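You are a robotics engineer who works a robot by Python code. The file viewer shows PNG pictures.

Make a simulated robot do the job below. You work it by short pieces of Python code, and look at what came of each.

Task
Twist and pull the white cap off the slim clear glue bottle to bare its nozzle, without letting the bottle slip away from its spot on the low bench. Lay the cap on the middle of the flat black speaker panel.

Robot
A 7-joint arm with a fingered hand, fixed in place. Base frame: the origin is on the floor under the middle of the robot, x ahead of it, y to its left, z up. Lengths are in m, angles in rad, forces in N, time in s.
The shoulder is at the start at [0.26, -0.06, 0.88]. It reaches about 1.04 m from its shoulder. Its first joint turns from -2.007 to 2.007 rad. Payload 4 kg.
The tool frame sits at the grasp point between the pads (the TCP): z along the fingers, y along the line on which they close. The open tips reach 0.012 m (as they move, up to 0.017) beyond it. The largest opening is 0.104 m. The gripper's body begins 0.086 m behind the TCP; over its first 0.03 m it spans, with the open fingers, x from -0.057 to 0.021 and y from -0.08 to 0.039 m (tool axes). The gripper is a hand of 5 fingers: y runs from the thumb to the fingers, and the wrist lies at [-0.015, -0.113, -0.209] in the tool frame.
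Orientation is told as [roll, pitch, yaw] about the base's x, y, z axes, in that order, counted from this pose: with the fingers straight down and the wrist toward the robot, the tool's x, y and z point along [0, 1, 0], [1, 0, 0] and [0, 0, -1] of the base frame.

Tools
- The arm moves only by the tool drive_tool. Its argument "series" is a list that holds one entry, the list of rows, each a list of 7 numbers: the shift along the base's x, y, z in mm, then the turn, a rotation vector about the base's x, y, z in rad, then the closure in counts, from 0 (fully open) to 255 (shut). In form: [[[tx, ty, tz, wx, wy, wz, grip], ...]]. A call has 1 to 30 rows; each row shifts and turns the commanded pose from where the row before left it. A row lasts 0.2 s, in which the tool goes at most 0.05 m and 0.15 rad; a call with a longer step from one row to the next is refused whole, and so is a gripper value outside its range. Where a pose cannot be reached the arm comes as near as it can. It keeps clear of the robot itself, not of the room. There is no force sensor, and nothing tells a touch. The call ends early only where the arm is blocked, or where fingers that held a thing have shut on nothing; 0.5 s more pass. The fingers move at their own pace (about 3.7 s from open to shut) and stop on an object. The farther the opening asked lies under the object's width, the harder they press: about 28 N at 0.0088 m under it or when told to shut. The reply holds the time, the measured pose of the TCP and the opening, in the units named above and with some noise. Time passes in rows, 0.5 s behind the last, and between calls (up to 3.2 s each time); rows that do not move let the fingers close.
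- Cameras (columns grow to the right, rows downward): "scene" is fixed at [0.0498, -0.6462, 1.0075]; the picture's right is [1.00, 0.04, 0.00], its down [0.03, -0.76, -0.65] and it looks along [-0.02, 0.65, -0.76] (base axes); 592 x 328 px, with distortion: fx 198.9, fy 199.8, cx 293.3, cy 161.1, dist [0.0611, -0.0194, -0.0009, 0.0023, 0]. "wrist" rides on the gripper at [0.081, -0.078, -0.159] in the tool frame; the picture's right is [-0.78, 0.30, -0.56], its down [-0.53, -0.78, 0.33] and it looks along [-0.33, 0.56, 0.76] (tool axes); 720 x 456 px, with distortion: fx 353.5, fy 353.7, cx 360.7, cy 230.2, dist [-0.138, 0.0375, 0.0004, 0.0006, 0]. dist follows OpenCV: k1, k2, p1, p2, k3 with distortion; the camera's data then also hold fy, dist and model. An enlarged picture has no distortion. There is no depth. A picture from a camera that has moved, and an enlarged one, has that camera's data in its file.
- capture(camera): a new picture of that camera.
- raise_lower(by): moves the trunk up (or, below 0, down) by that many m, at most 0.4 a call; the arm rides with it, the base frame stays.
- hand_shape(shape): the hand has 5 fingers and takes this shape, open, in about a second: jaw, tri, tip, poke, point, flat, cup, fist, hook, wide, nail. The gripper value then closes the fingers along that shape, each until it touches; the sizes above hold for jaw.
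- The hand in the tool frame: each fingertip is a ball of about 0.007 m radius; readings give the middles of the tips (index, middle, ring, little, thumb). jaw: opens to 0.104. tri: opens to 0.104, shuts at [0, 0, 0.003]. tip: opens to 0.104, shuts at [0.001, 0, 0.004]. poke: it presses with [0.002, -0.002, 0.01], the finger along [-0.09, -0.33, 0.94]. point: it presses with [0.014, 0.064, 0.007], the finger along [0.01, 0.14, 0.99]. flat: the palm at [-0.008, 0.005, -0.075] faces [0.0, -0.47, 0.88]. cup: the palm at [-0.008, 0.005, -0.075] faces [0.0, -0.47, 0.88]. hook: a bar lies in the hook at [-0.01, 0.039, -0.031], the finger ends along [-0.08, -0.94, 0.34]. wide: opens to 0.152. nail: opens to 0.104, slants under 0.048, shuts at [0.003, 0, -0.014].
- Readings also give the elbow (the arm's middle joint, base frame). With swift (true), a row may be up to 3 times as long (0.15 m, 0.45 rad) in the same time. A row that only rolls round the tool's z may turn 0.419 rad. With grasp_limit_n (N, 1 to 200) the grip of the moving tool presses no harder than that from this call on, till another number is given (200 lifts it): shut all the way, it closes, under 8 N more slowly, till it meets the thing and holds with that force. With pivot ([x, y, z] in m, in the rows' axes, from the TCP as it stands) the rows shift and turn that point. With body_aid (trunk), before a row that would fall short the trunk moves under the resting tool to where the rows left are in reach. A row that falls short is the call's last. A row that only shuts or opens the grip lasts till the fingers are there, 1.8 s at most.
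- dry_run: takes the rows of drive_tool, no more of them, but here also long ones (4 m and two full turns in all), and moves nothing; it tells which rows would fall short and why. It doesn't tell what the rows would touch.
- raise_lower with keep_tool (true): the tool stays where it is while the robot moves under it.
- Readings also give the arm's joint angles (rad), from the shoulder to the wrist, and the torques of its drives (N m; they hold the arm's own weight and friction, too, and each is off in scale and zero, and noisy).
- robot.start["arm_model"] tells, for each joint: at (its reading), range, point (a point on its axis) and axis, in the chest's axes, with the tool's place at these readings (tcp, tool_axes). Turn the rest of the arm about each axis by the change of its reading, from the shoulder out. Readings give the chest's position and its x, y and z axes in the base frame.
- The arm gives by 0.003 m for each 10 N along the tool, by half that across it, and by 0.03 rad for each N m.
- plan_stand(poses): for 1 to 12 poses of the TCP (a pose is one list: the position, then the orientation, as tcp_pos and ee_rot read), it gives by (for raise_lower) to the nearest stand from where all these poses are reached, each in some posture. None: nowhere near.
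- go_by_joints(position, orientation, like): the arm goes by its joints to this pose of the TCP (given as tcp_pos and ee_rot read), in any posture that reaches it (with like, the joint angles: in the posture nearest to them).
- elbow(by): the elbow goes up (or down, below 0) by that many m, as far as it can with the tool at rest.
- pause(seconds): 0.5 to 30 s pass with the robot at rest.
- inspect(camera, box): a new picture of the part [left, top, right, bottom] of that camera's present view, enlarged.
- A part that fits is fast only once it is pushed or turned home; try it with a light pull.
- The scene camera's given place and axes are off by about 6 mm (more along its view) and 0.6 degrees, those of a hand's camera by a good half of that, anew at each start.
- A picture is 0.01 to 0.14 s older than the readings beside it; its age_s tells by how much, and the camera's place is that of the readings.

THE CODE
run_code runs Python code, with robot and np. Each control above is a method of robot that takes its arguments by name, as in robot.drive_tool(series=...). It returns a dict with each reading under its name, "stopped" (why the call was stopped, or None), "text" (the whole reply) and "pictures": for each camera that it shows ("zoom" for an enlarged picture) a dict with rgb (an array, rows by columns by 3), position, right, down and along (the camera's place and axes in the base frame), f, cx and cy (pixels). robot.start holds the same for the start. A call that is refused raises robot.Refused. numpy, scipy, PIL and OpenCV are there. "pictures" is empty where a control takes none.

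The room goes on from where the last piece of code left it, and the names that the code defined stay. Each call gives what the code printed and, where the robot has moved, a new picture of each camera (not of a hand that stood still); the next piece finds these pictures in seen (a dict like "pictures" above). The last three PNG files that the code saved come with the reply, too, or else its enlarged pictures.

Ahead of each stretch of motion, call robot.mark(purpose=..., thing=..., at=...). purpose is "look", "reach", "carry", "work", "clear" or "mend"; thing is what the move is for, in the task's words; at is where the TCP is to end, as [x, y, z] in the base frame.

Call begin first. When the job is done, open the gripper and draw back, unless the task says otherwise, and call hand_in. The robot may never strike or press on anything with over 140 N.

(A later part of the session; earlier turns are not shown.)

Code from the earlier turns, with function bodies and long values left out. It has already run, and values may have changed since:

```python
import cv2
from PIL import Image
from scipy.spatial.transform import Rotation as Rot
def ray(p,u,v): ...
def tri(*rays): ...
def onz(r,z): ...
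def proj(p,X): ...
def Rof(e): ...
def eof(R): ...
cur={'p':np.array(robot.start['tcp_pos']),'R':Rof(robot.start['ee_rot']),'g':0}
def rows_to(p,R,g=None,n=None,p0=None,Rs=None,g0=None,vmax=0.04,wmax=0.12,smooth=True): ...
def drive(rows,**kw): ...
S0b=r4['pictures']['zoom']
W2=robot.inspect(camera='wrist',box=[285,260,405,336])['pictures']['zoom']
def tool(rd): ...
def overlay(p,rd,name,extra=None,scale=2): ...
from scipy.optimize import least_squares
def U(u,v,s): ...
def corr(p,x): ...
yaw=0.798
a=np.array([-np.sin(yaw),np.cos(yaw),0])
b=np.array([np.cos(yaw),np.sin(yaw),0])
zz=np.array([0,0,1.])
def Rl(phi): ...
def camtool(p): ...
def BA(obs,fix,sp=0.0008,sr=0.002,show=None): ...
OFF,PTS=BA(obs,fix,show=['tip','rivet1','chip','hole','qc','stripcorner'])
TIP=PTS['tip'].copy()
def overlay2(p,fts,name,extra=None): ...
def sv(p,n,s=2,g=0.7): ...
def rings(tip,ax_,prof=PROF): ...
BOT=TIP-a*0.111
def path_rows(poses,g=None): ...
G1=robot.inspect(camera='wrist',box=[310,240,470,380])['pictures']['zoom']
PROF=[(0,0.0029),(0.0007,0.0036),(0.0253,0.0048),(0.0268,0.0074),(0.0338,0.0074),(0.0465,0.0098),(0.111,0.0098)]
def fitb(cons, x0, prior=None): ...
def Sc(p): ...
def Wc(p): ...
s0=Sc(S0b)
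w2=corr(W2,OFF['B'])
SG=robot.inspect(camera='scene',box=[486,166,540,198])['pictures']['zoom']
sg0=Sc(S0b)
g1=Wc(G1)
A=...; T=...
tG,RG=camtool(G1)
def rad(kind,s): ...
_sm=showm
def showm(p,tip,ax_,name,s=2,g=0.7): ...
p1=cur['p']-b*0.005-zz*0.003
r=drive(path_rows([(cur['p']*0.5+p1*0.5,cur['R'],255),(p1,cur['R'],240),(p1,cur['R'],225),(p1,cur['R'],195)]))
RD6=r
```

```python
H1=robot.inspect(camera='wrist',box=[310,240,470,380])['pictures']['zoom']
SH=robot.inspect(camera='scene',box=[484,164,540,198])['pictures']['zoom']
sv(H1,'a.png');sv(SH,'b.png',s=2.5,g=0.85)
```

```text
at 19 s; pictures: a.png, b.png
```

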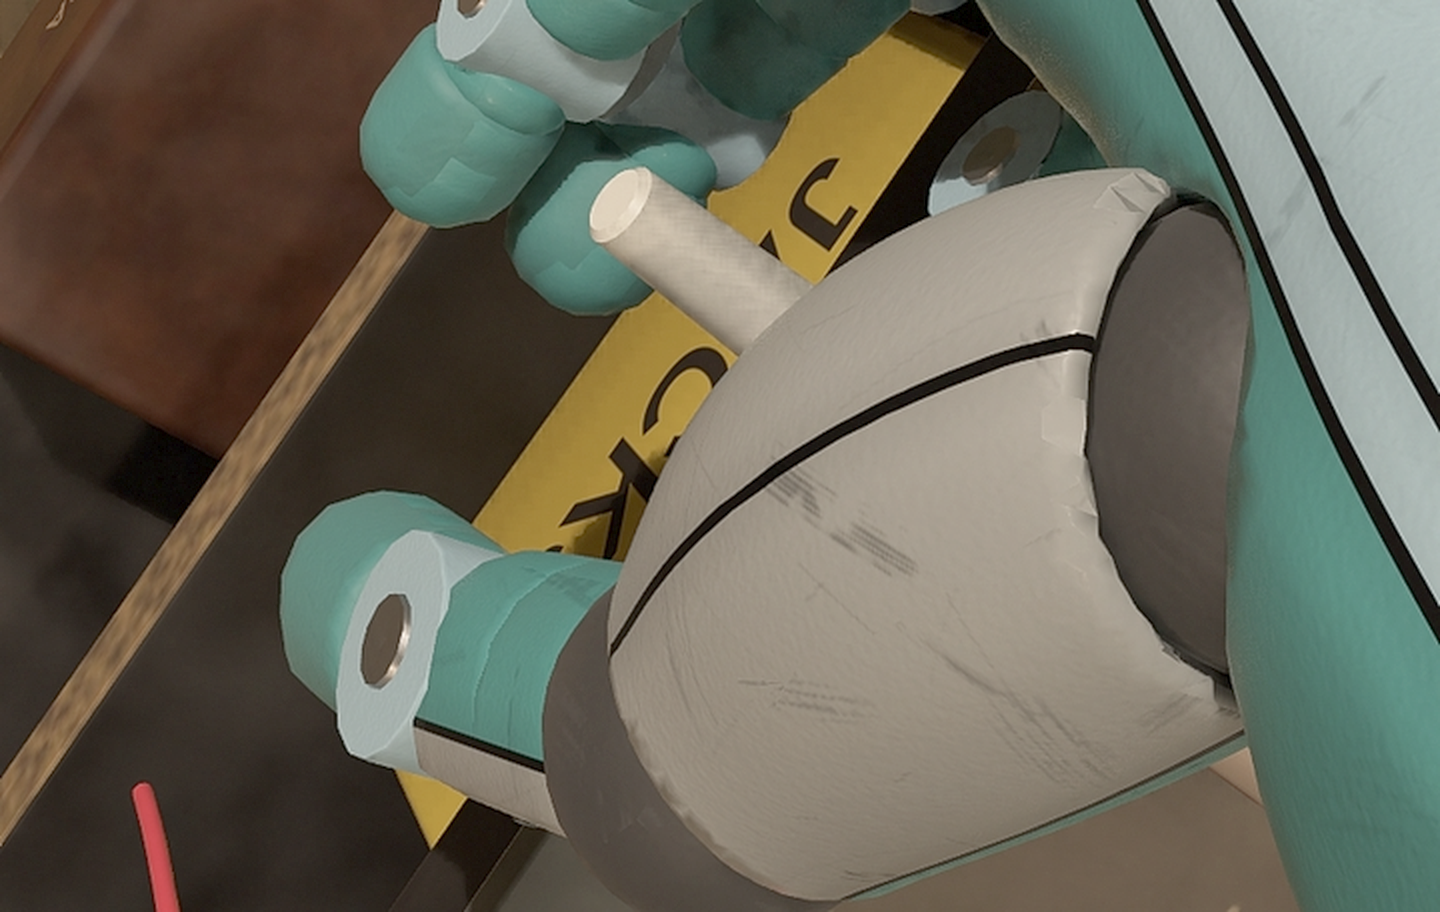

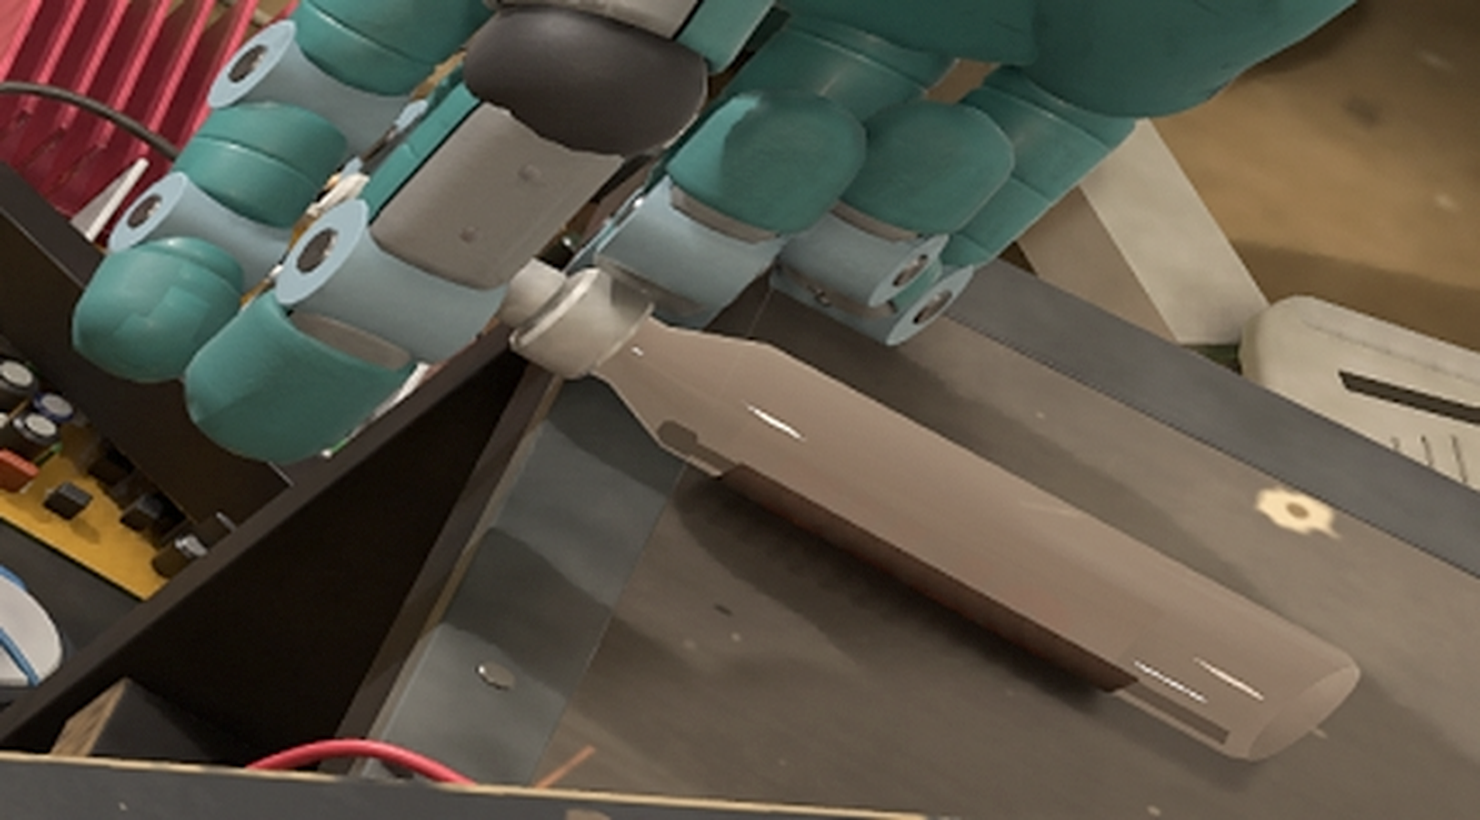

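```python
sh=Sc(SH);h1=Wc(H1)
T,A=fitb([(h1,U(615,202,2),0.),(h1,U(1210,769,2),'body'),(h1,U(1260,803,2),'body'),(h1,U(808,283,2),'cap'),(h1,U(737,353,2),'cap'),(sh,U(1300,708,2.5),0.111),(sh,U(820,368,2.5),'body'),(sh,U(1320,638,2.5),'body'),(sh,U(720,478,2.5),'body'),(sh,U(1200,742,2.5),'body')],[*(TIP+[0.003,-0.003,0.0]),yaw,0.0],prior=0)
tG,RG=camtool(H1);print(tG,eof(RG),RG.T@(T-tG),RG.T@A,(T-A*0.111-BOT)@np.stack([a,b,zz],1))
showm(sh,T,A,'a.png');overlay(sh,{'tcp_pos':tG,'ee_rot':eof(RG),'fingertips':RD6['fingertips']},'b.png')
# widths seen
def width(p,u1,u2,T,A):
    v=[]
    for uv in (u1,u2):
        o,d=ray(p,*uv);n=np.cross(d,A);n/=np.linalg.norm(n);v.append((T-o)@n)
    return np.round(np.array(v)*1000,2),round(abs(v[0]-v[1])*1000,2),np.degrees(np.arctan2(d@b,-d[2])).round(0)
print(width(s0,U(800,335,2.5),U(700,473,2.5),TIP,a),width(w2,U(800,425,2),U(720,635,2),TIP,a),width(sg0,U(850,290,2.5),U(738,427,2.5),TIP,a),width(sh,U(820,368,2.5),U(720,478,2.5),T,A))
```

```text
tip [ 0.7108 -0.1956  0.4485] rel a,b,z mm [-4.6654  4.5314  0.6034] yaw -3.5 pitch 0.1 rms 0.23
[ 0.7018 -0.2135  0.4324] [-0.0053  0.6142  0.7938] [ 0.0061  0.0063 -0.0242] [ 0.9982  0.0452 -0.0402] [-0.0045 -0.0023  0.0003]
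(array([-8.19,  9.37]), np.float64(17.55), np.float64(54.0)) (array([-8.58,  9.8 ]), np.float64(18.37), np.float64(20.0)) (array([-14.64,   3.27]), np.float64(17.91), np.float64(54.0)) (array([-9.18,  8.94]), np.float64(18.13), np.float64(54.0))
at 19 s; pictures: a.png, b.png
```

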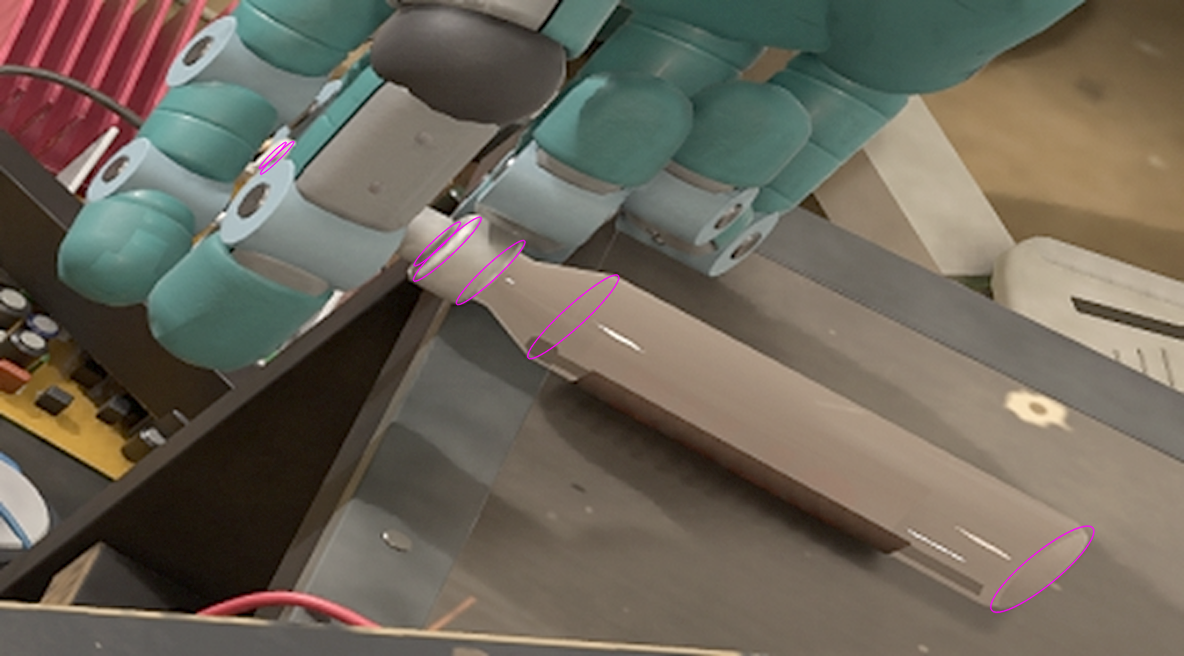

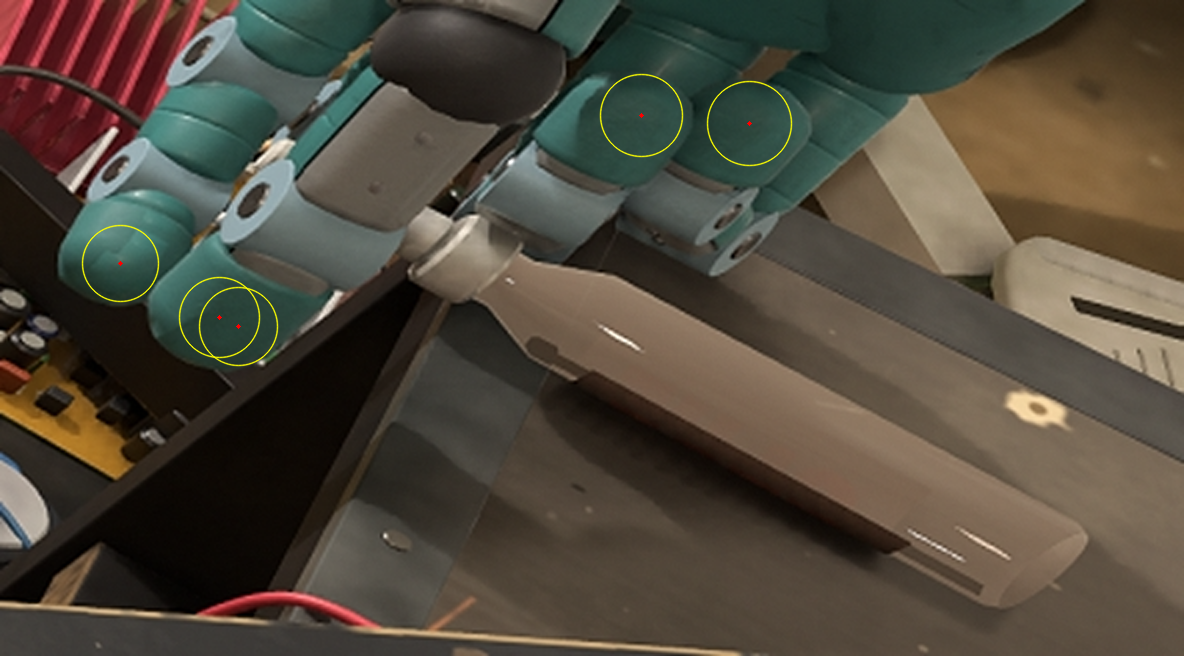

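```python
def Rb(yw,lean,pitch=0.):
    # hand over a bottle of that yaw; lean about the cap axis; pitch>0 lifts the cap end
    aa=np.array([-np.sin(yw),np.cos(yw),0]);bb=np.array([np.cos(yw),np.sin(yw),0])
    return Rot.from_rotvec(bb*np.radians(pitch)).as_matrix()@Rot.from_rotvec(aa*np.radians(lean)).as_matrix()@Rof([0,0,yw])
BIAS=np.array([-0.0002,0.0005,0.0008])
yw=yaw-np.radians(3.4)
Tw=T-BIAS;Tw[2]=0.4483-BIAS[2]
k0=cur['R'].T@(Tw-cur['p']);k1=np.array([0.011,0,0.0037]);print(k0)
poses=[]
for t in np.linspace(0,1,11)[1:]:
    s=3*t*t-2*t**3; s2=min(1,t*1.5);s2=3*s2*s2-2*s2**3
    R=Rb(yaw+(yw-yaw)*s,35-47*s);poses.append((Tw-R@(k0+(k1-k0)*s2),R,195 if t<0.65 else 195+(t-0.6)/0.4*22))
robot.mark(purpose='mend',thing='white cap of the glue bottle',at=[float(v) for v in poses[-1][0]])
r=drive(path_rows(poses));RD7=r
```

```text
[ 0.0059  0.007  -0.0241]
clock: 22.0
tcp_pos: [0.7165, -0.203, 0.4538]
ee_rot: [-0.003, -0.208, 0.732]
grip_width: 0.0164
shape: tri
fingertips: [[0.0082, 0.0141, 0.0036], [-0.008, 0.0145, 0.0027], [-0.0255, -0.0069, -0.0564], [-0.0356, -0.0079, -0.0614], [-0.0004, -0.0138, 0.0021]]
joint angles: [0.66, 1.161, 0.033, 2.007, -1.349, -0.829, -0.047]
joint torques: [2.3, -25.6, -1.22, -2.03, -0.27, -1.16, 0.12]
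elbow: [0.5806, -0.306, 1.0113]
joints allow a turn about the tool's z of: [6.283, -4.538]
trunk travel left (down, up): [-0.415, 0.495]
chest position: [0.2607, -0.0016, 0.8784]
chest axes: [[1.0, -0.0001, -0.0012], [0.0001, 1.0, 0.0008], [0.0012, -0.0008, 1.0]]
cmd [ 0.7178 -0.2047  0.4511] [ 0.     -0.2094  0.7387]
at 22 s; pictures: scene, wrist
```

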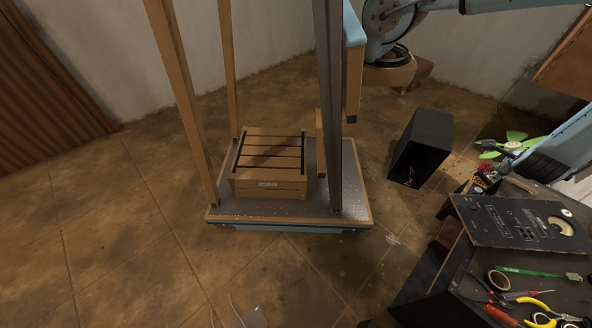

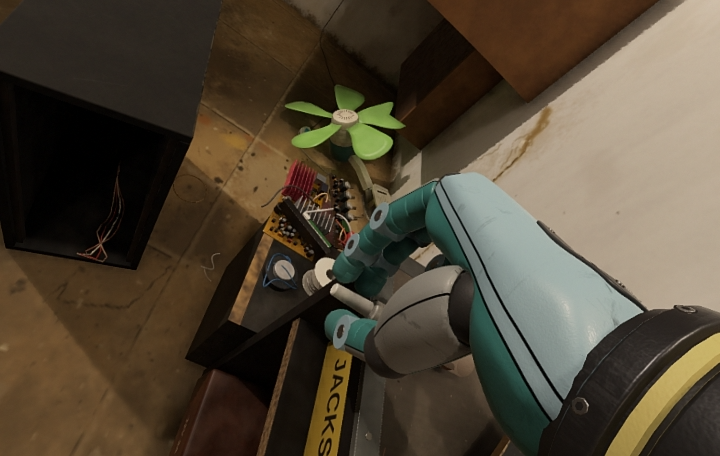

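```python
def look(T=None,A=None,fts=None):
    global LW,LS,tL,RL
    w=robot.inspect(camera='wrist',box=[305,255,415,330])['pictures']['zoom']
    s=robot.inspect(camera='scene',box=[484,164,540,198])['pictures']['zoom']
    tL,RL=camtool(w);LW=Wc(w);LS=Sc(s)
    print('tcp',tL,eof(RL),'minus cmd',(tL-cur['p'])*1000)
    for p,n,sc in((LW,'a.png',2),(LS,'b.png',2.5)):
        im=cv2.resize(np.ascontiguousarray(p['rgb']),None,fx=sc,fy=sc,interpolation=cv2.INTER_CUBIC)
        im=np.ascontiguousarray((255*(im/255.)**0.75).astype(np.uint8))
        if T is not None:
            for c in rings(T,A,PROF):
                cv2.polylines(im,[np.round(((proj(p,c)+0.5)*sc-0.5)*16).astype(np.int32)],True,(255,0,255),1,cv2.LINE_AA,4)
        if fts is not None:
            for i in (0,1,4):
                X=tL+RL@np.array(fts[i]);u=(proj(p,X)[0]+0.5)*sc-0.5
                cv2.circle(im,tuple(int(round(x)) for x in u),int(0.007/((X-p['position'])@p['along'])*p['f']*sc),(255,255,0),1,cv2.LINE_AA)
        Image.fromarray(im).save(n)
    if T is not None: print('tip in tool',RL.T@(T-tL),RL.T@A)
look(T,A,RD7['fingertips'])
```

```text
tcp [ 0.7174 -0.2046  0.4522] [-0.0018 -0.2076  0.7334] minus cmd [-0.38    0.1336  1.1248]
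tip in tool [0.0112 0.0003 0.0039] [ 1.     -0.0027 -0.0049]
at 22 s; pictures: a.png, b.png
```

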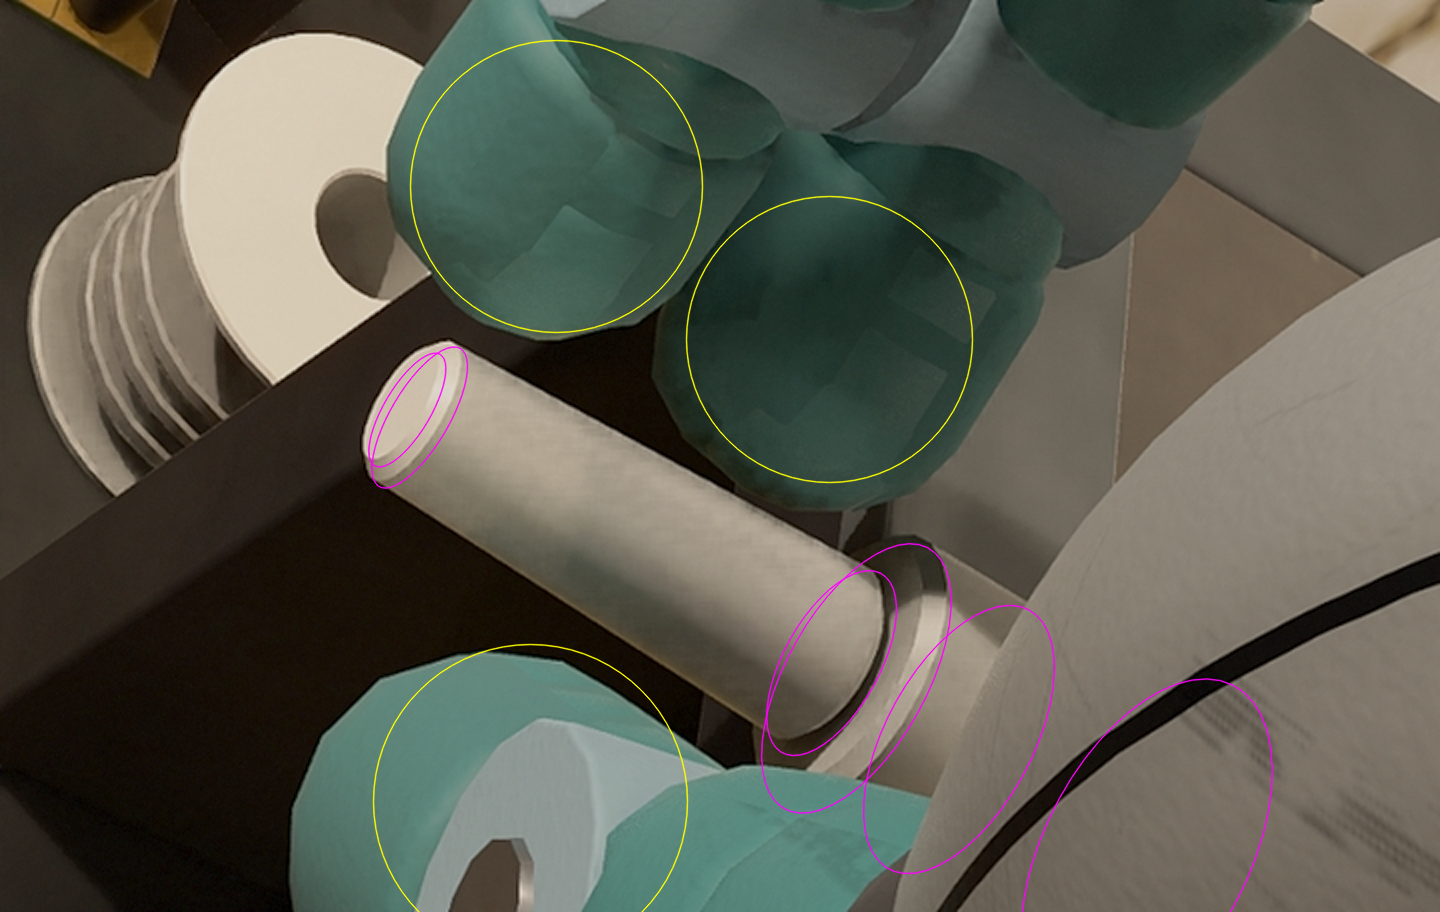

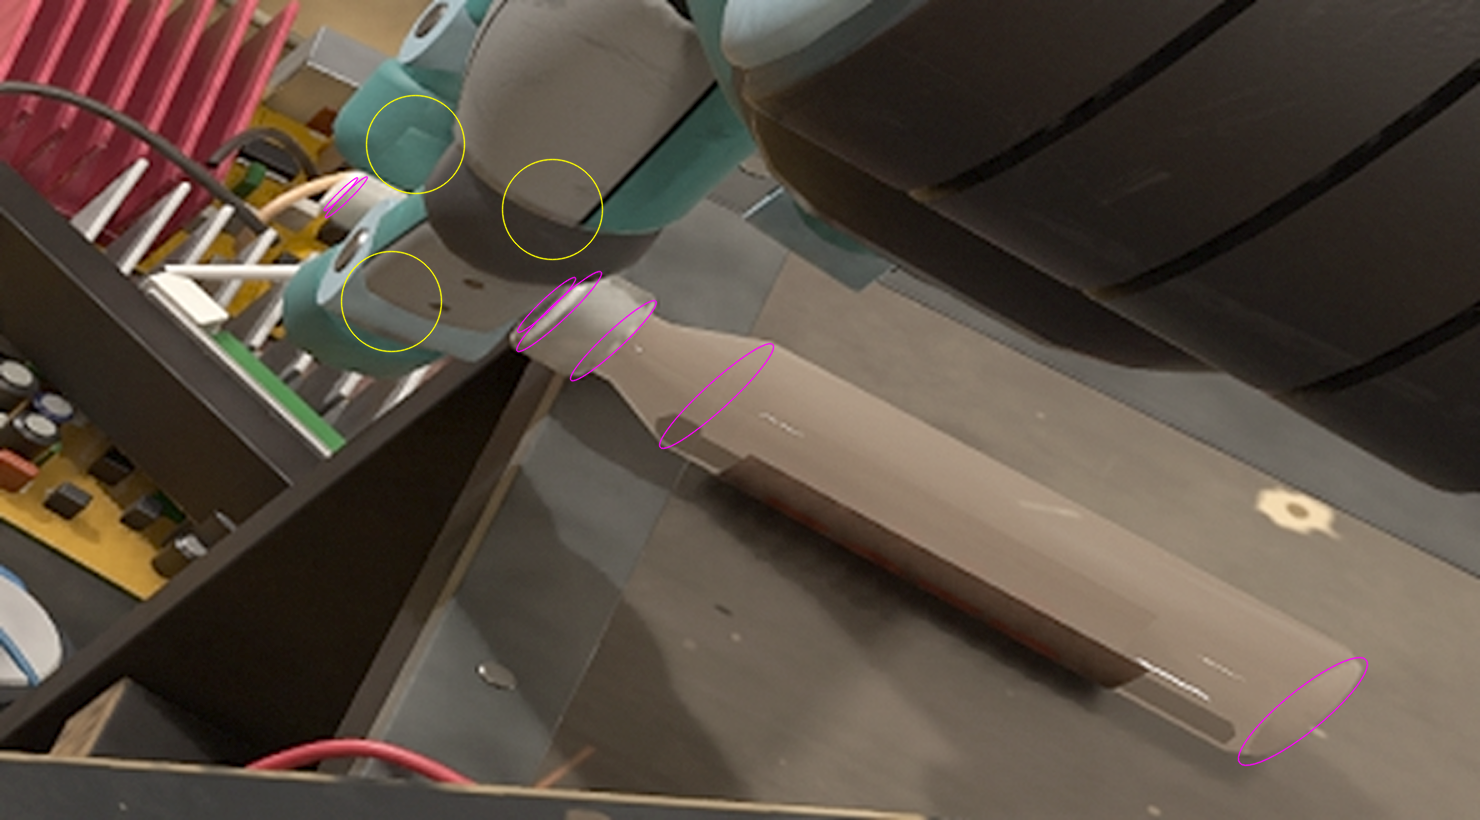

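```python
r=drive([[0,0,0,0,0,0,255],[0,0,0,0,0,0,255]],grasp_limit_n=7);RD8=r
look(T,A,r['fingertips'])
```

```text
clock: 23.9
tcp_pos: [0.7166, -0.2029, 0.4538]
ee_rot: [-0.003, -0.208, 0.732]
grip_width: 0.004
shape: tri
fingertips: [[0.0094, 0.0082, 0.004], [-0.0099, 0.0089, 0.003], [-0.0242, -0.007, -0.0629], [-0.0356, -0.0068, -0.0687], [-0.0004, -0.01, 0.0027]]
joint angles: [0.66, 1.161, 0.033, 2.007, -1.349, -0.829, -0.045]
joint torques: [2.16, -26.15, -1.17, -1.94, -0.26, -1.07, 0.13]
elbow: [0.5806, -0.306, 1.0113]
joints allow a turn about the tool's z of: [6.283, -4.538]
trunk travel left (down, up): [-0.415, 0.495]
chest position: [0.2608, -0.0015, 0.8784]
chest axes: [[1.0, 0.0, -0.0012], [0.0, 1.0, 0.0008], [0.0012, -0.0008, 1.0]]
cmd [ 0.7178 -0.2047  0.4511] [ 0.     -0.2094  0.7387]
tcp [ 0.7175 -0.2045  0.4523] [-0.0017 -0.2073  0.7334] minus cmd [-0.3219  0.2322  1.1837]
tip in tool [0.0111 0.0002 0.0039] [ 1.     -0.0027 -0.0047]
at 24 s; pictures: scene, wrist, a.png, b.png
```

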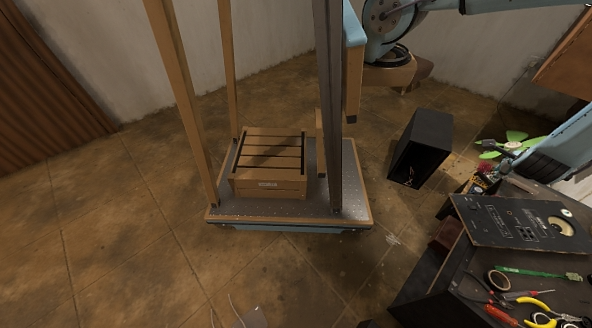

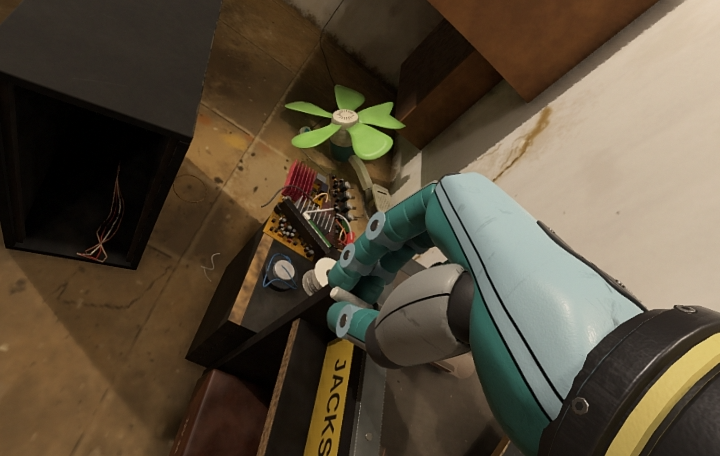

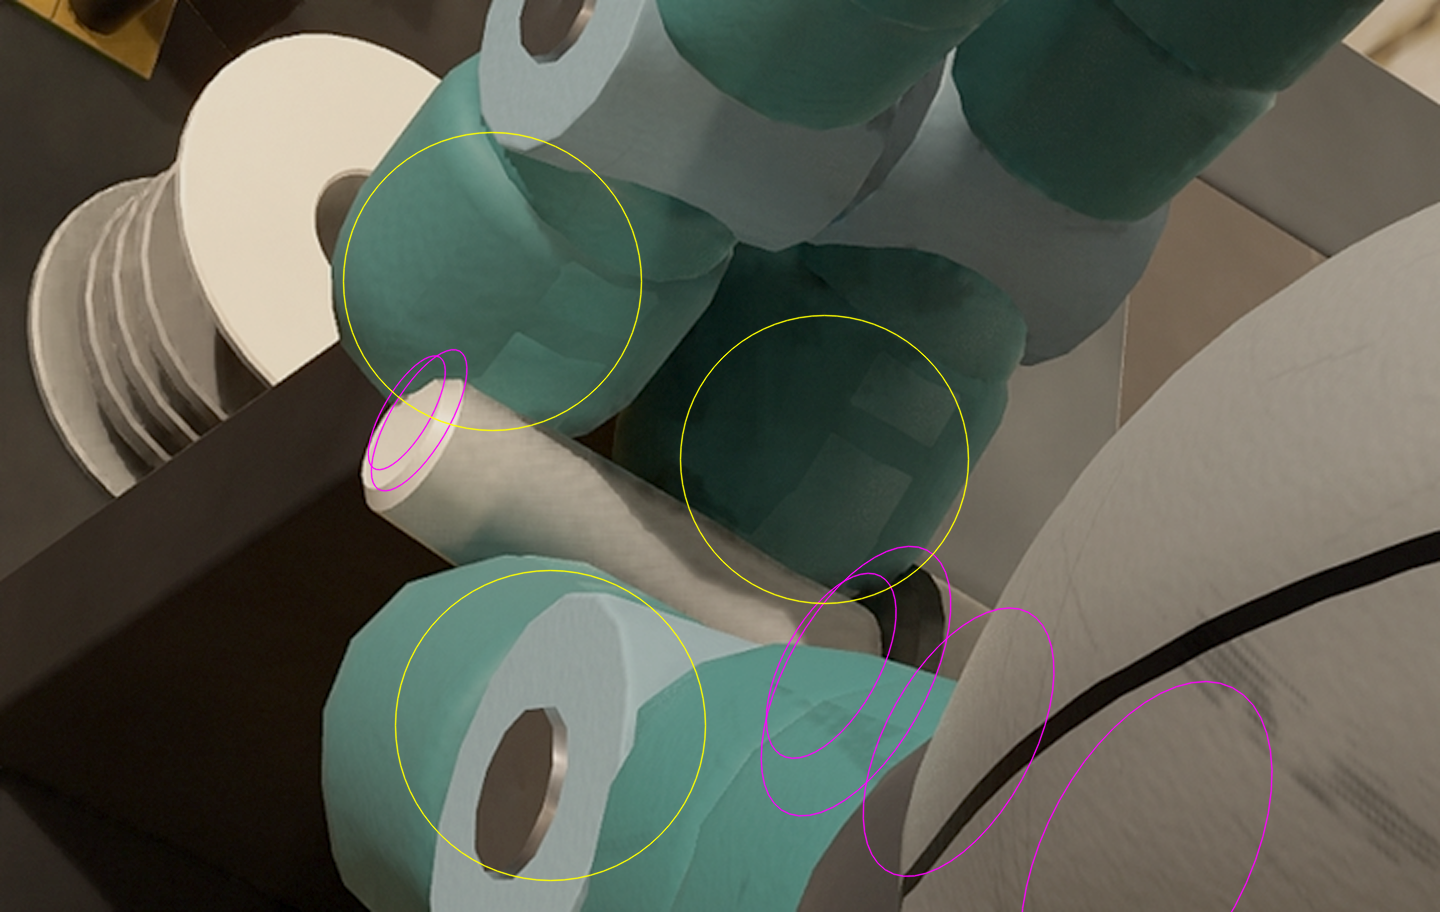

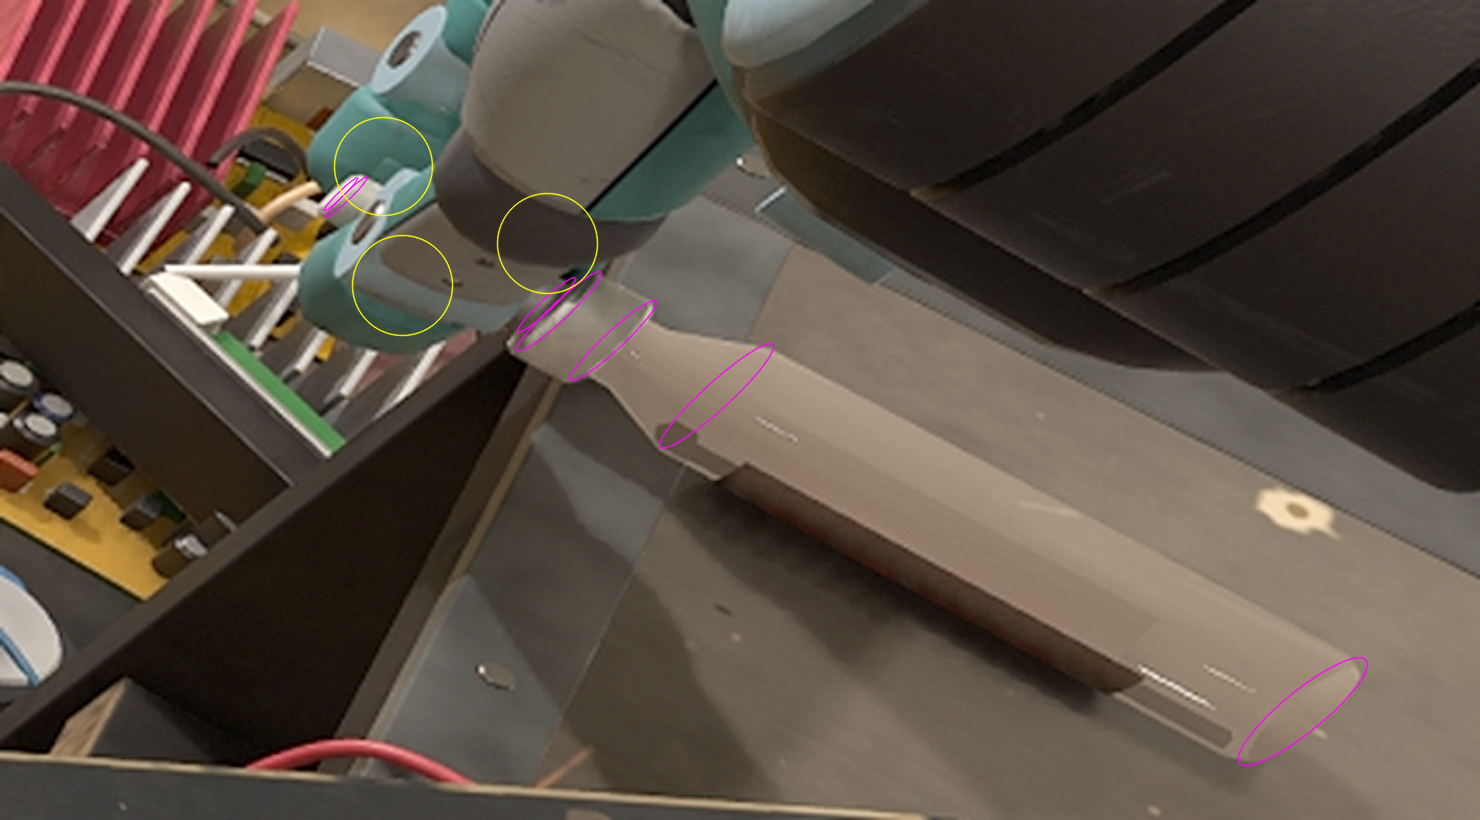

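```python
r=drive([[0,0,0,0,0,0,255]],grasp_limit_n=15);RD9=r
look(T,A,r['fingertips'])
```

```text
clock: 24.6
tcp_pos: [0.7166, -0.2029, 0.4538]
ee_rot: [-0.003, -0.208, 0.732]
grip_width: 0.0034
shape: tri
fingertips: [[0.0089, 0.0075, 0.0039], [-0.0087, 0.0081, 0.0028], [-0.0249, -0.0051, -0.0653], [-0.0379, -0.006, -0.07], [-0.0004, -0.01, 0.0027]]
joint angles: [0.66, 1.161, 0.033, 2.007, -1.349, -0.829, -0.045]
joint torques: [2.18, -26.02, -1.23, -1.89, -0.29, -1.08, 0.13]
elbow: [0.5806, -0.306, 1.0113]
joints allow a turn about the tool's z of: [6.283, -4.538]
trunk travel left (down, up): [-0.415, 0.495]
chest position: [0.2608, -0.0015, 0.8784]
chest axes: [[1.0, 0.0, -0.0012], [0.0, 1.0, 0.0008], [0.0012, -0.0008, 1.0]]
cmd [ 0.7178 -0.2047  0.4511] [ 0.     -0.2094  0.7387]
tcp [ 0.7175 -0.2045  0.4523] [-0.0017 -0.2073  0.7334] minus cmd [-0.3219  0.2322  1.1837]
tip in tool [0.0111 0.0002 0.0039] [ 1.     -0.0027 -0.0047]
at 25 s; pictures: scene, wrist, a.png, b.png
```

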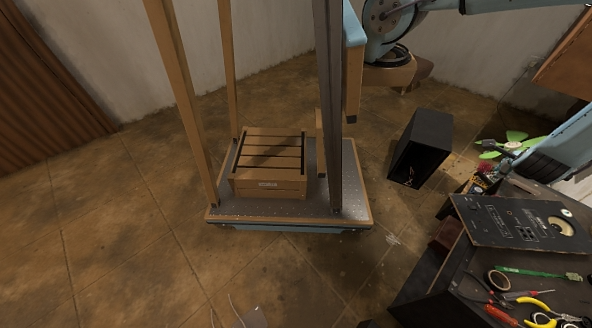

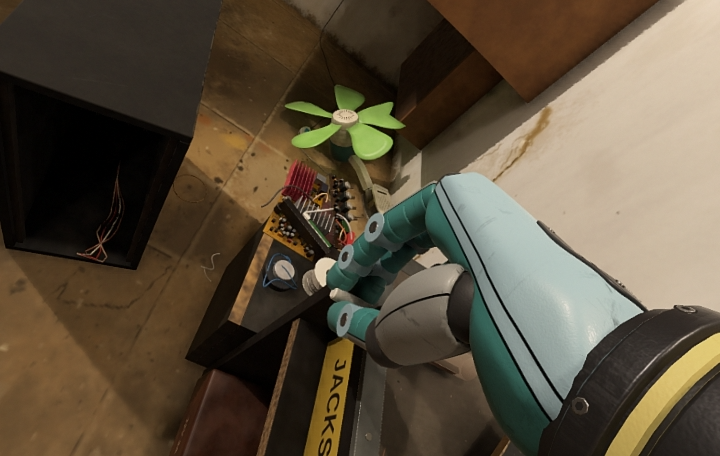

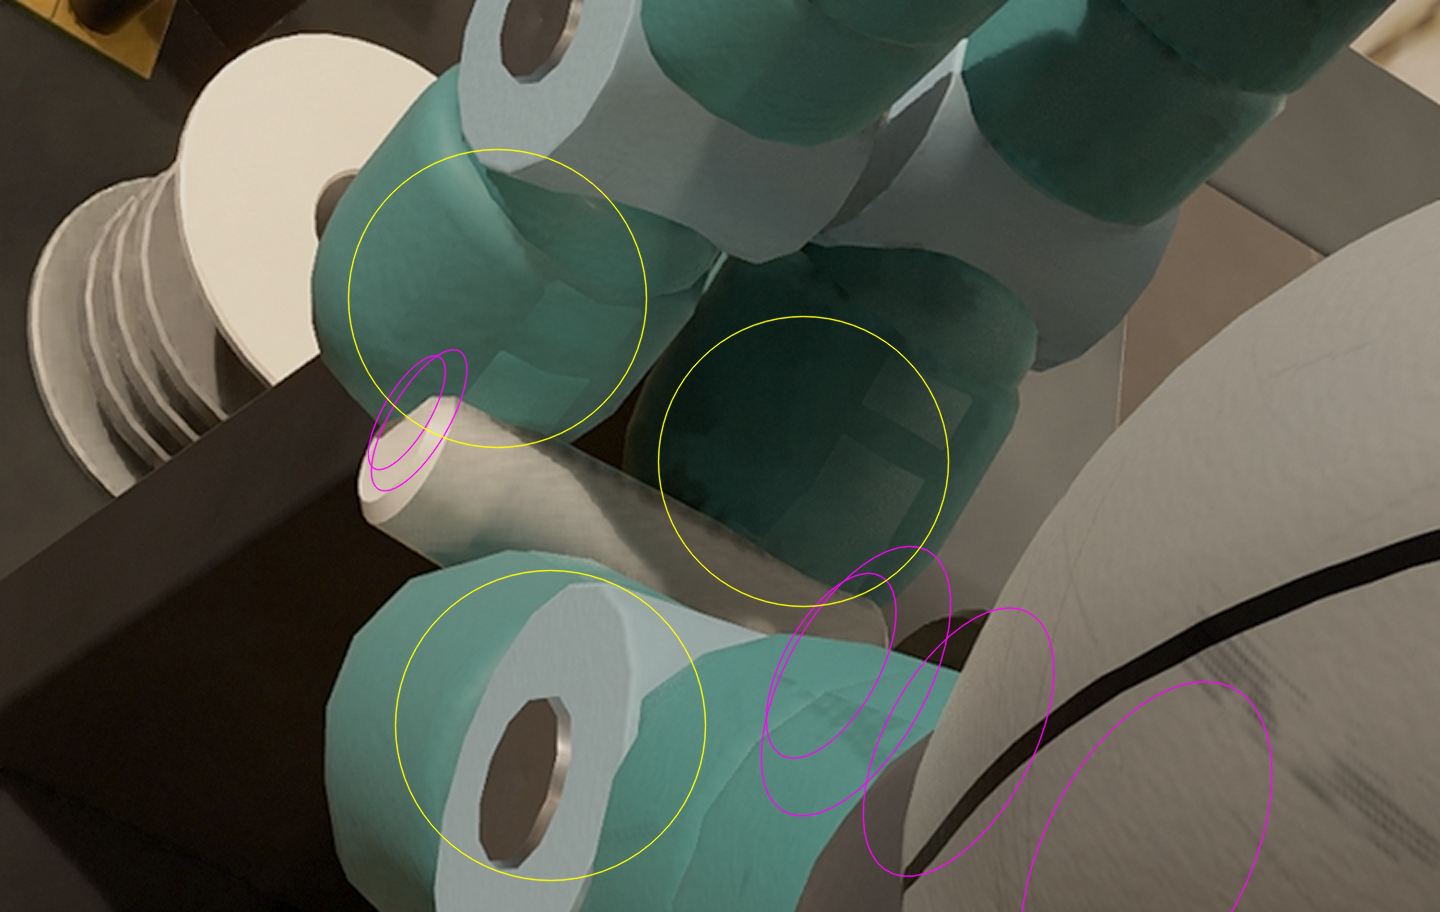

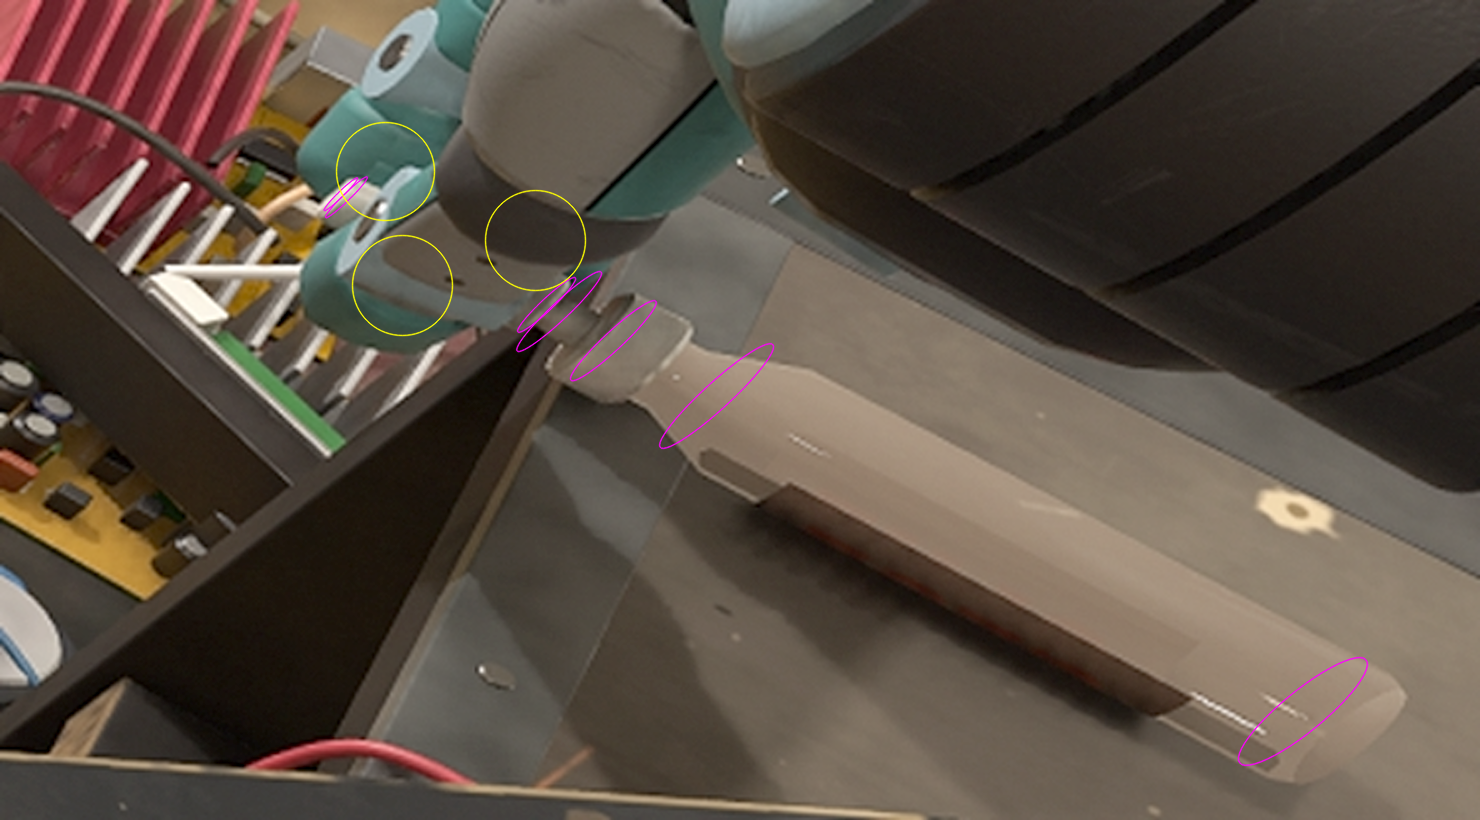

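```python
Ah=np.array([A[0],A[1],0]);Ah/=np.linalg.norm(Ah)
ct=np.array([-0.005,-0.0007,0.0037]);c0=cur['p']+cur['R']@ct;Rs=cur['R'].copy()
poses=[]
for s,ang in [(0.0005,3),(0.0015,8),(0.003,13),(0.005,18),(0.0075,23),(0.010,27)]:
    R=Rot.from_rotvec(Ah*np.radians(ang)).as_matrix()@Rs;poses.append((c0+Ah*s-R@ct,R))
robot.mark(purpose='work',thing='white cap of the glue bottle',at=[float(v) for v in poses[-1][0]+Ah*0.02])
r=drive(path_rows(poses));RD10=r
T1=T-Ah*0.006
look(T1,A,r['fingertips'])
```

```text
clock: 26.4
tcp_pos: [0.7113, -0.1946, 0.4506]
ee_rot: [-0.001, 0.258, 0.735]
grip_width: 0.0037
shape: tri
fingertips: [[0.0076, 0.0068, 0.0042], [-0.0087, 0.0081, 0.0028], [-0.0249, -0.0051, -0.0653], [-0.0379, -0.006, -0.07], [-0.0004, -0.01, 0.0027]]
joint angles: [0.405, 1.049, -0.007, 2.014, -1.326, -0.367, 0.197]
joint torques: [1.85, -26.41, -2.26, -3.03, -0.27, -0.51, 0.12]
elbow: [0.6154, -0.2132, 1.0556]
joints allow a turn about the tool's z of: [1.745, 0.0]
trunk travel left (down, up): [-0.415, 0.495]
chest position: [0.2608, -0.0014, 0.8783]
chest axes: [[1.0, -0.0001, -0.0012], [0.0001, 1.0, 0.0006], [0.0012, -0.0006, 1.0]]
cmd [ 0.7124 -0.1961  0.4508] [0.0009 0.2618 0.7387]
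tcp [ 0.7113 -0.1952  0.4516] [-0.0005  0.2592  0.734 ] minus cmd [-1.1024  0.901   0.8889]
tip in tool [-0.0059  0.0003  0.0032] [ 1.     -0.0032 -0.0022]
at 26 s; pictures: scene, wrist, a.png, b.png
```

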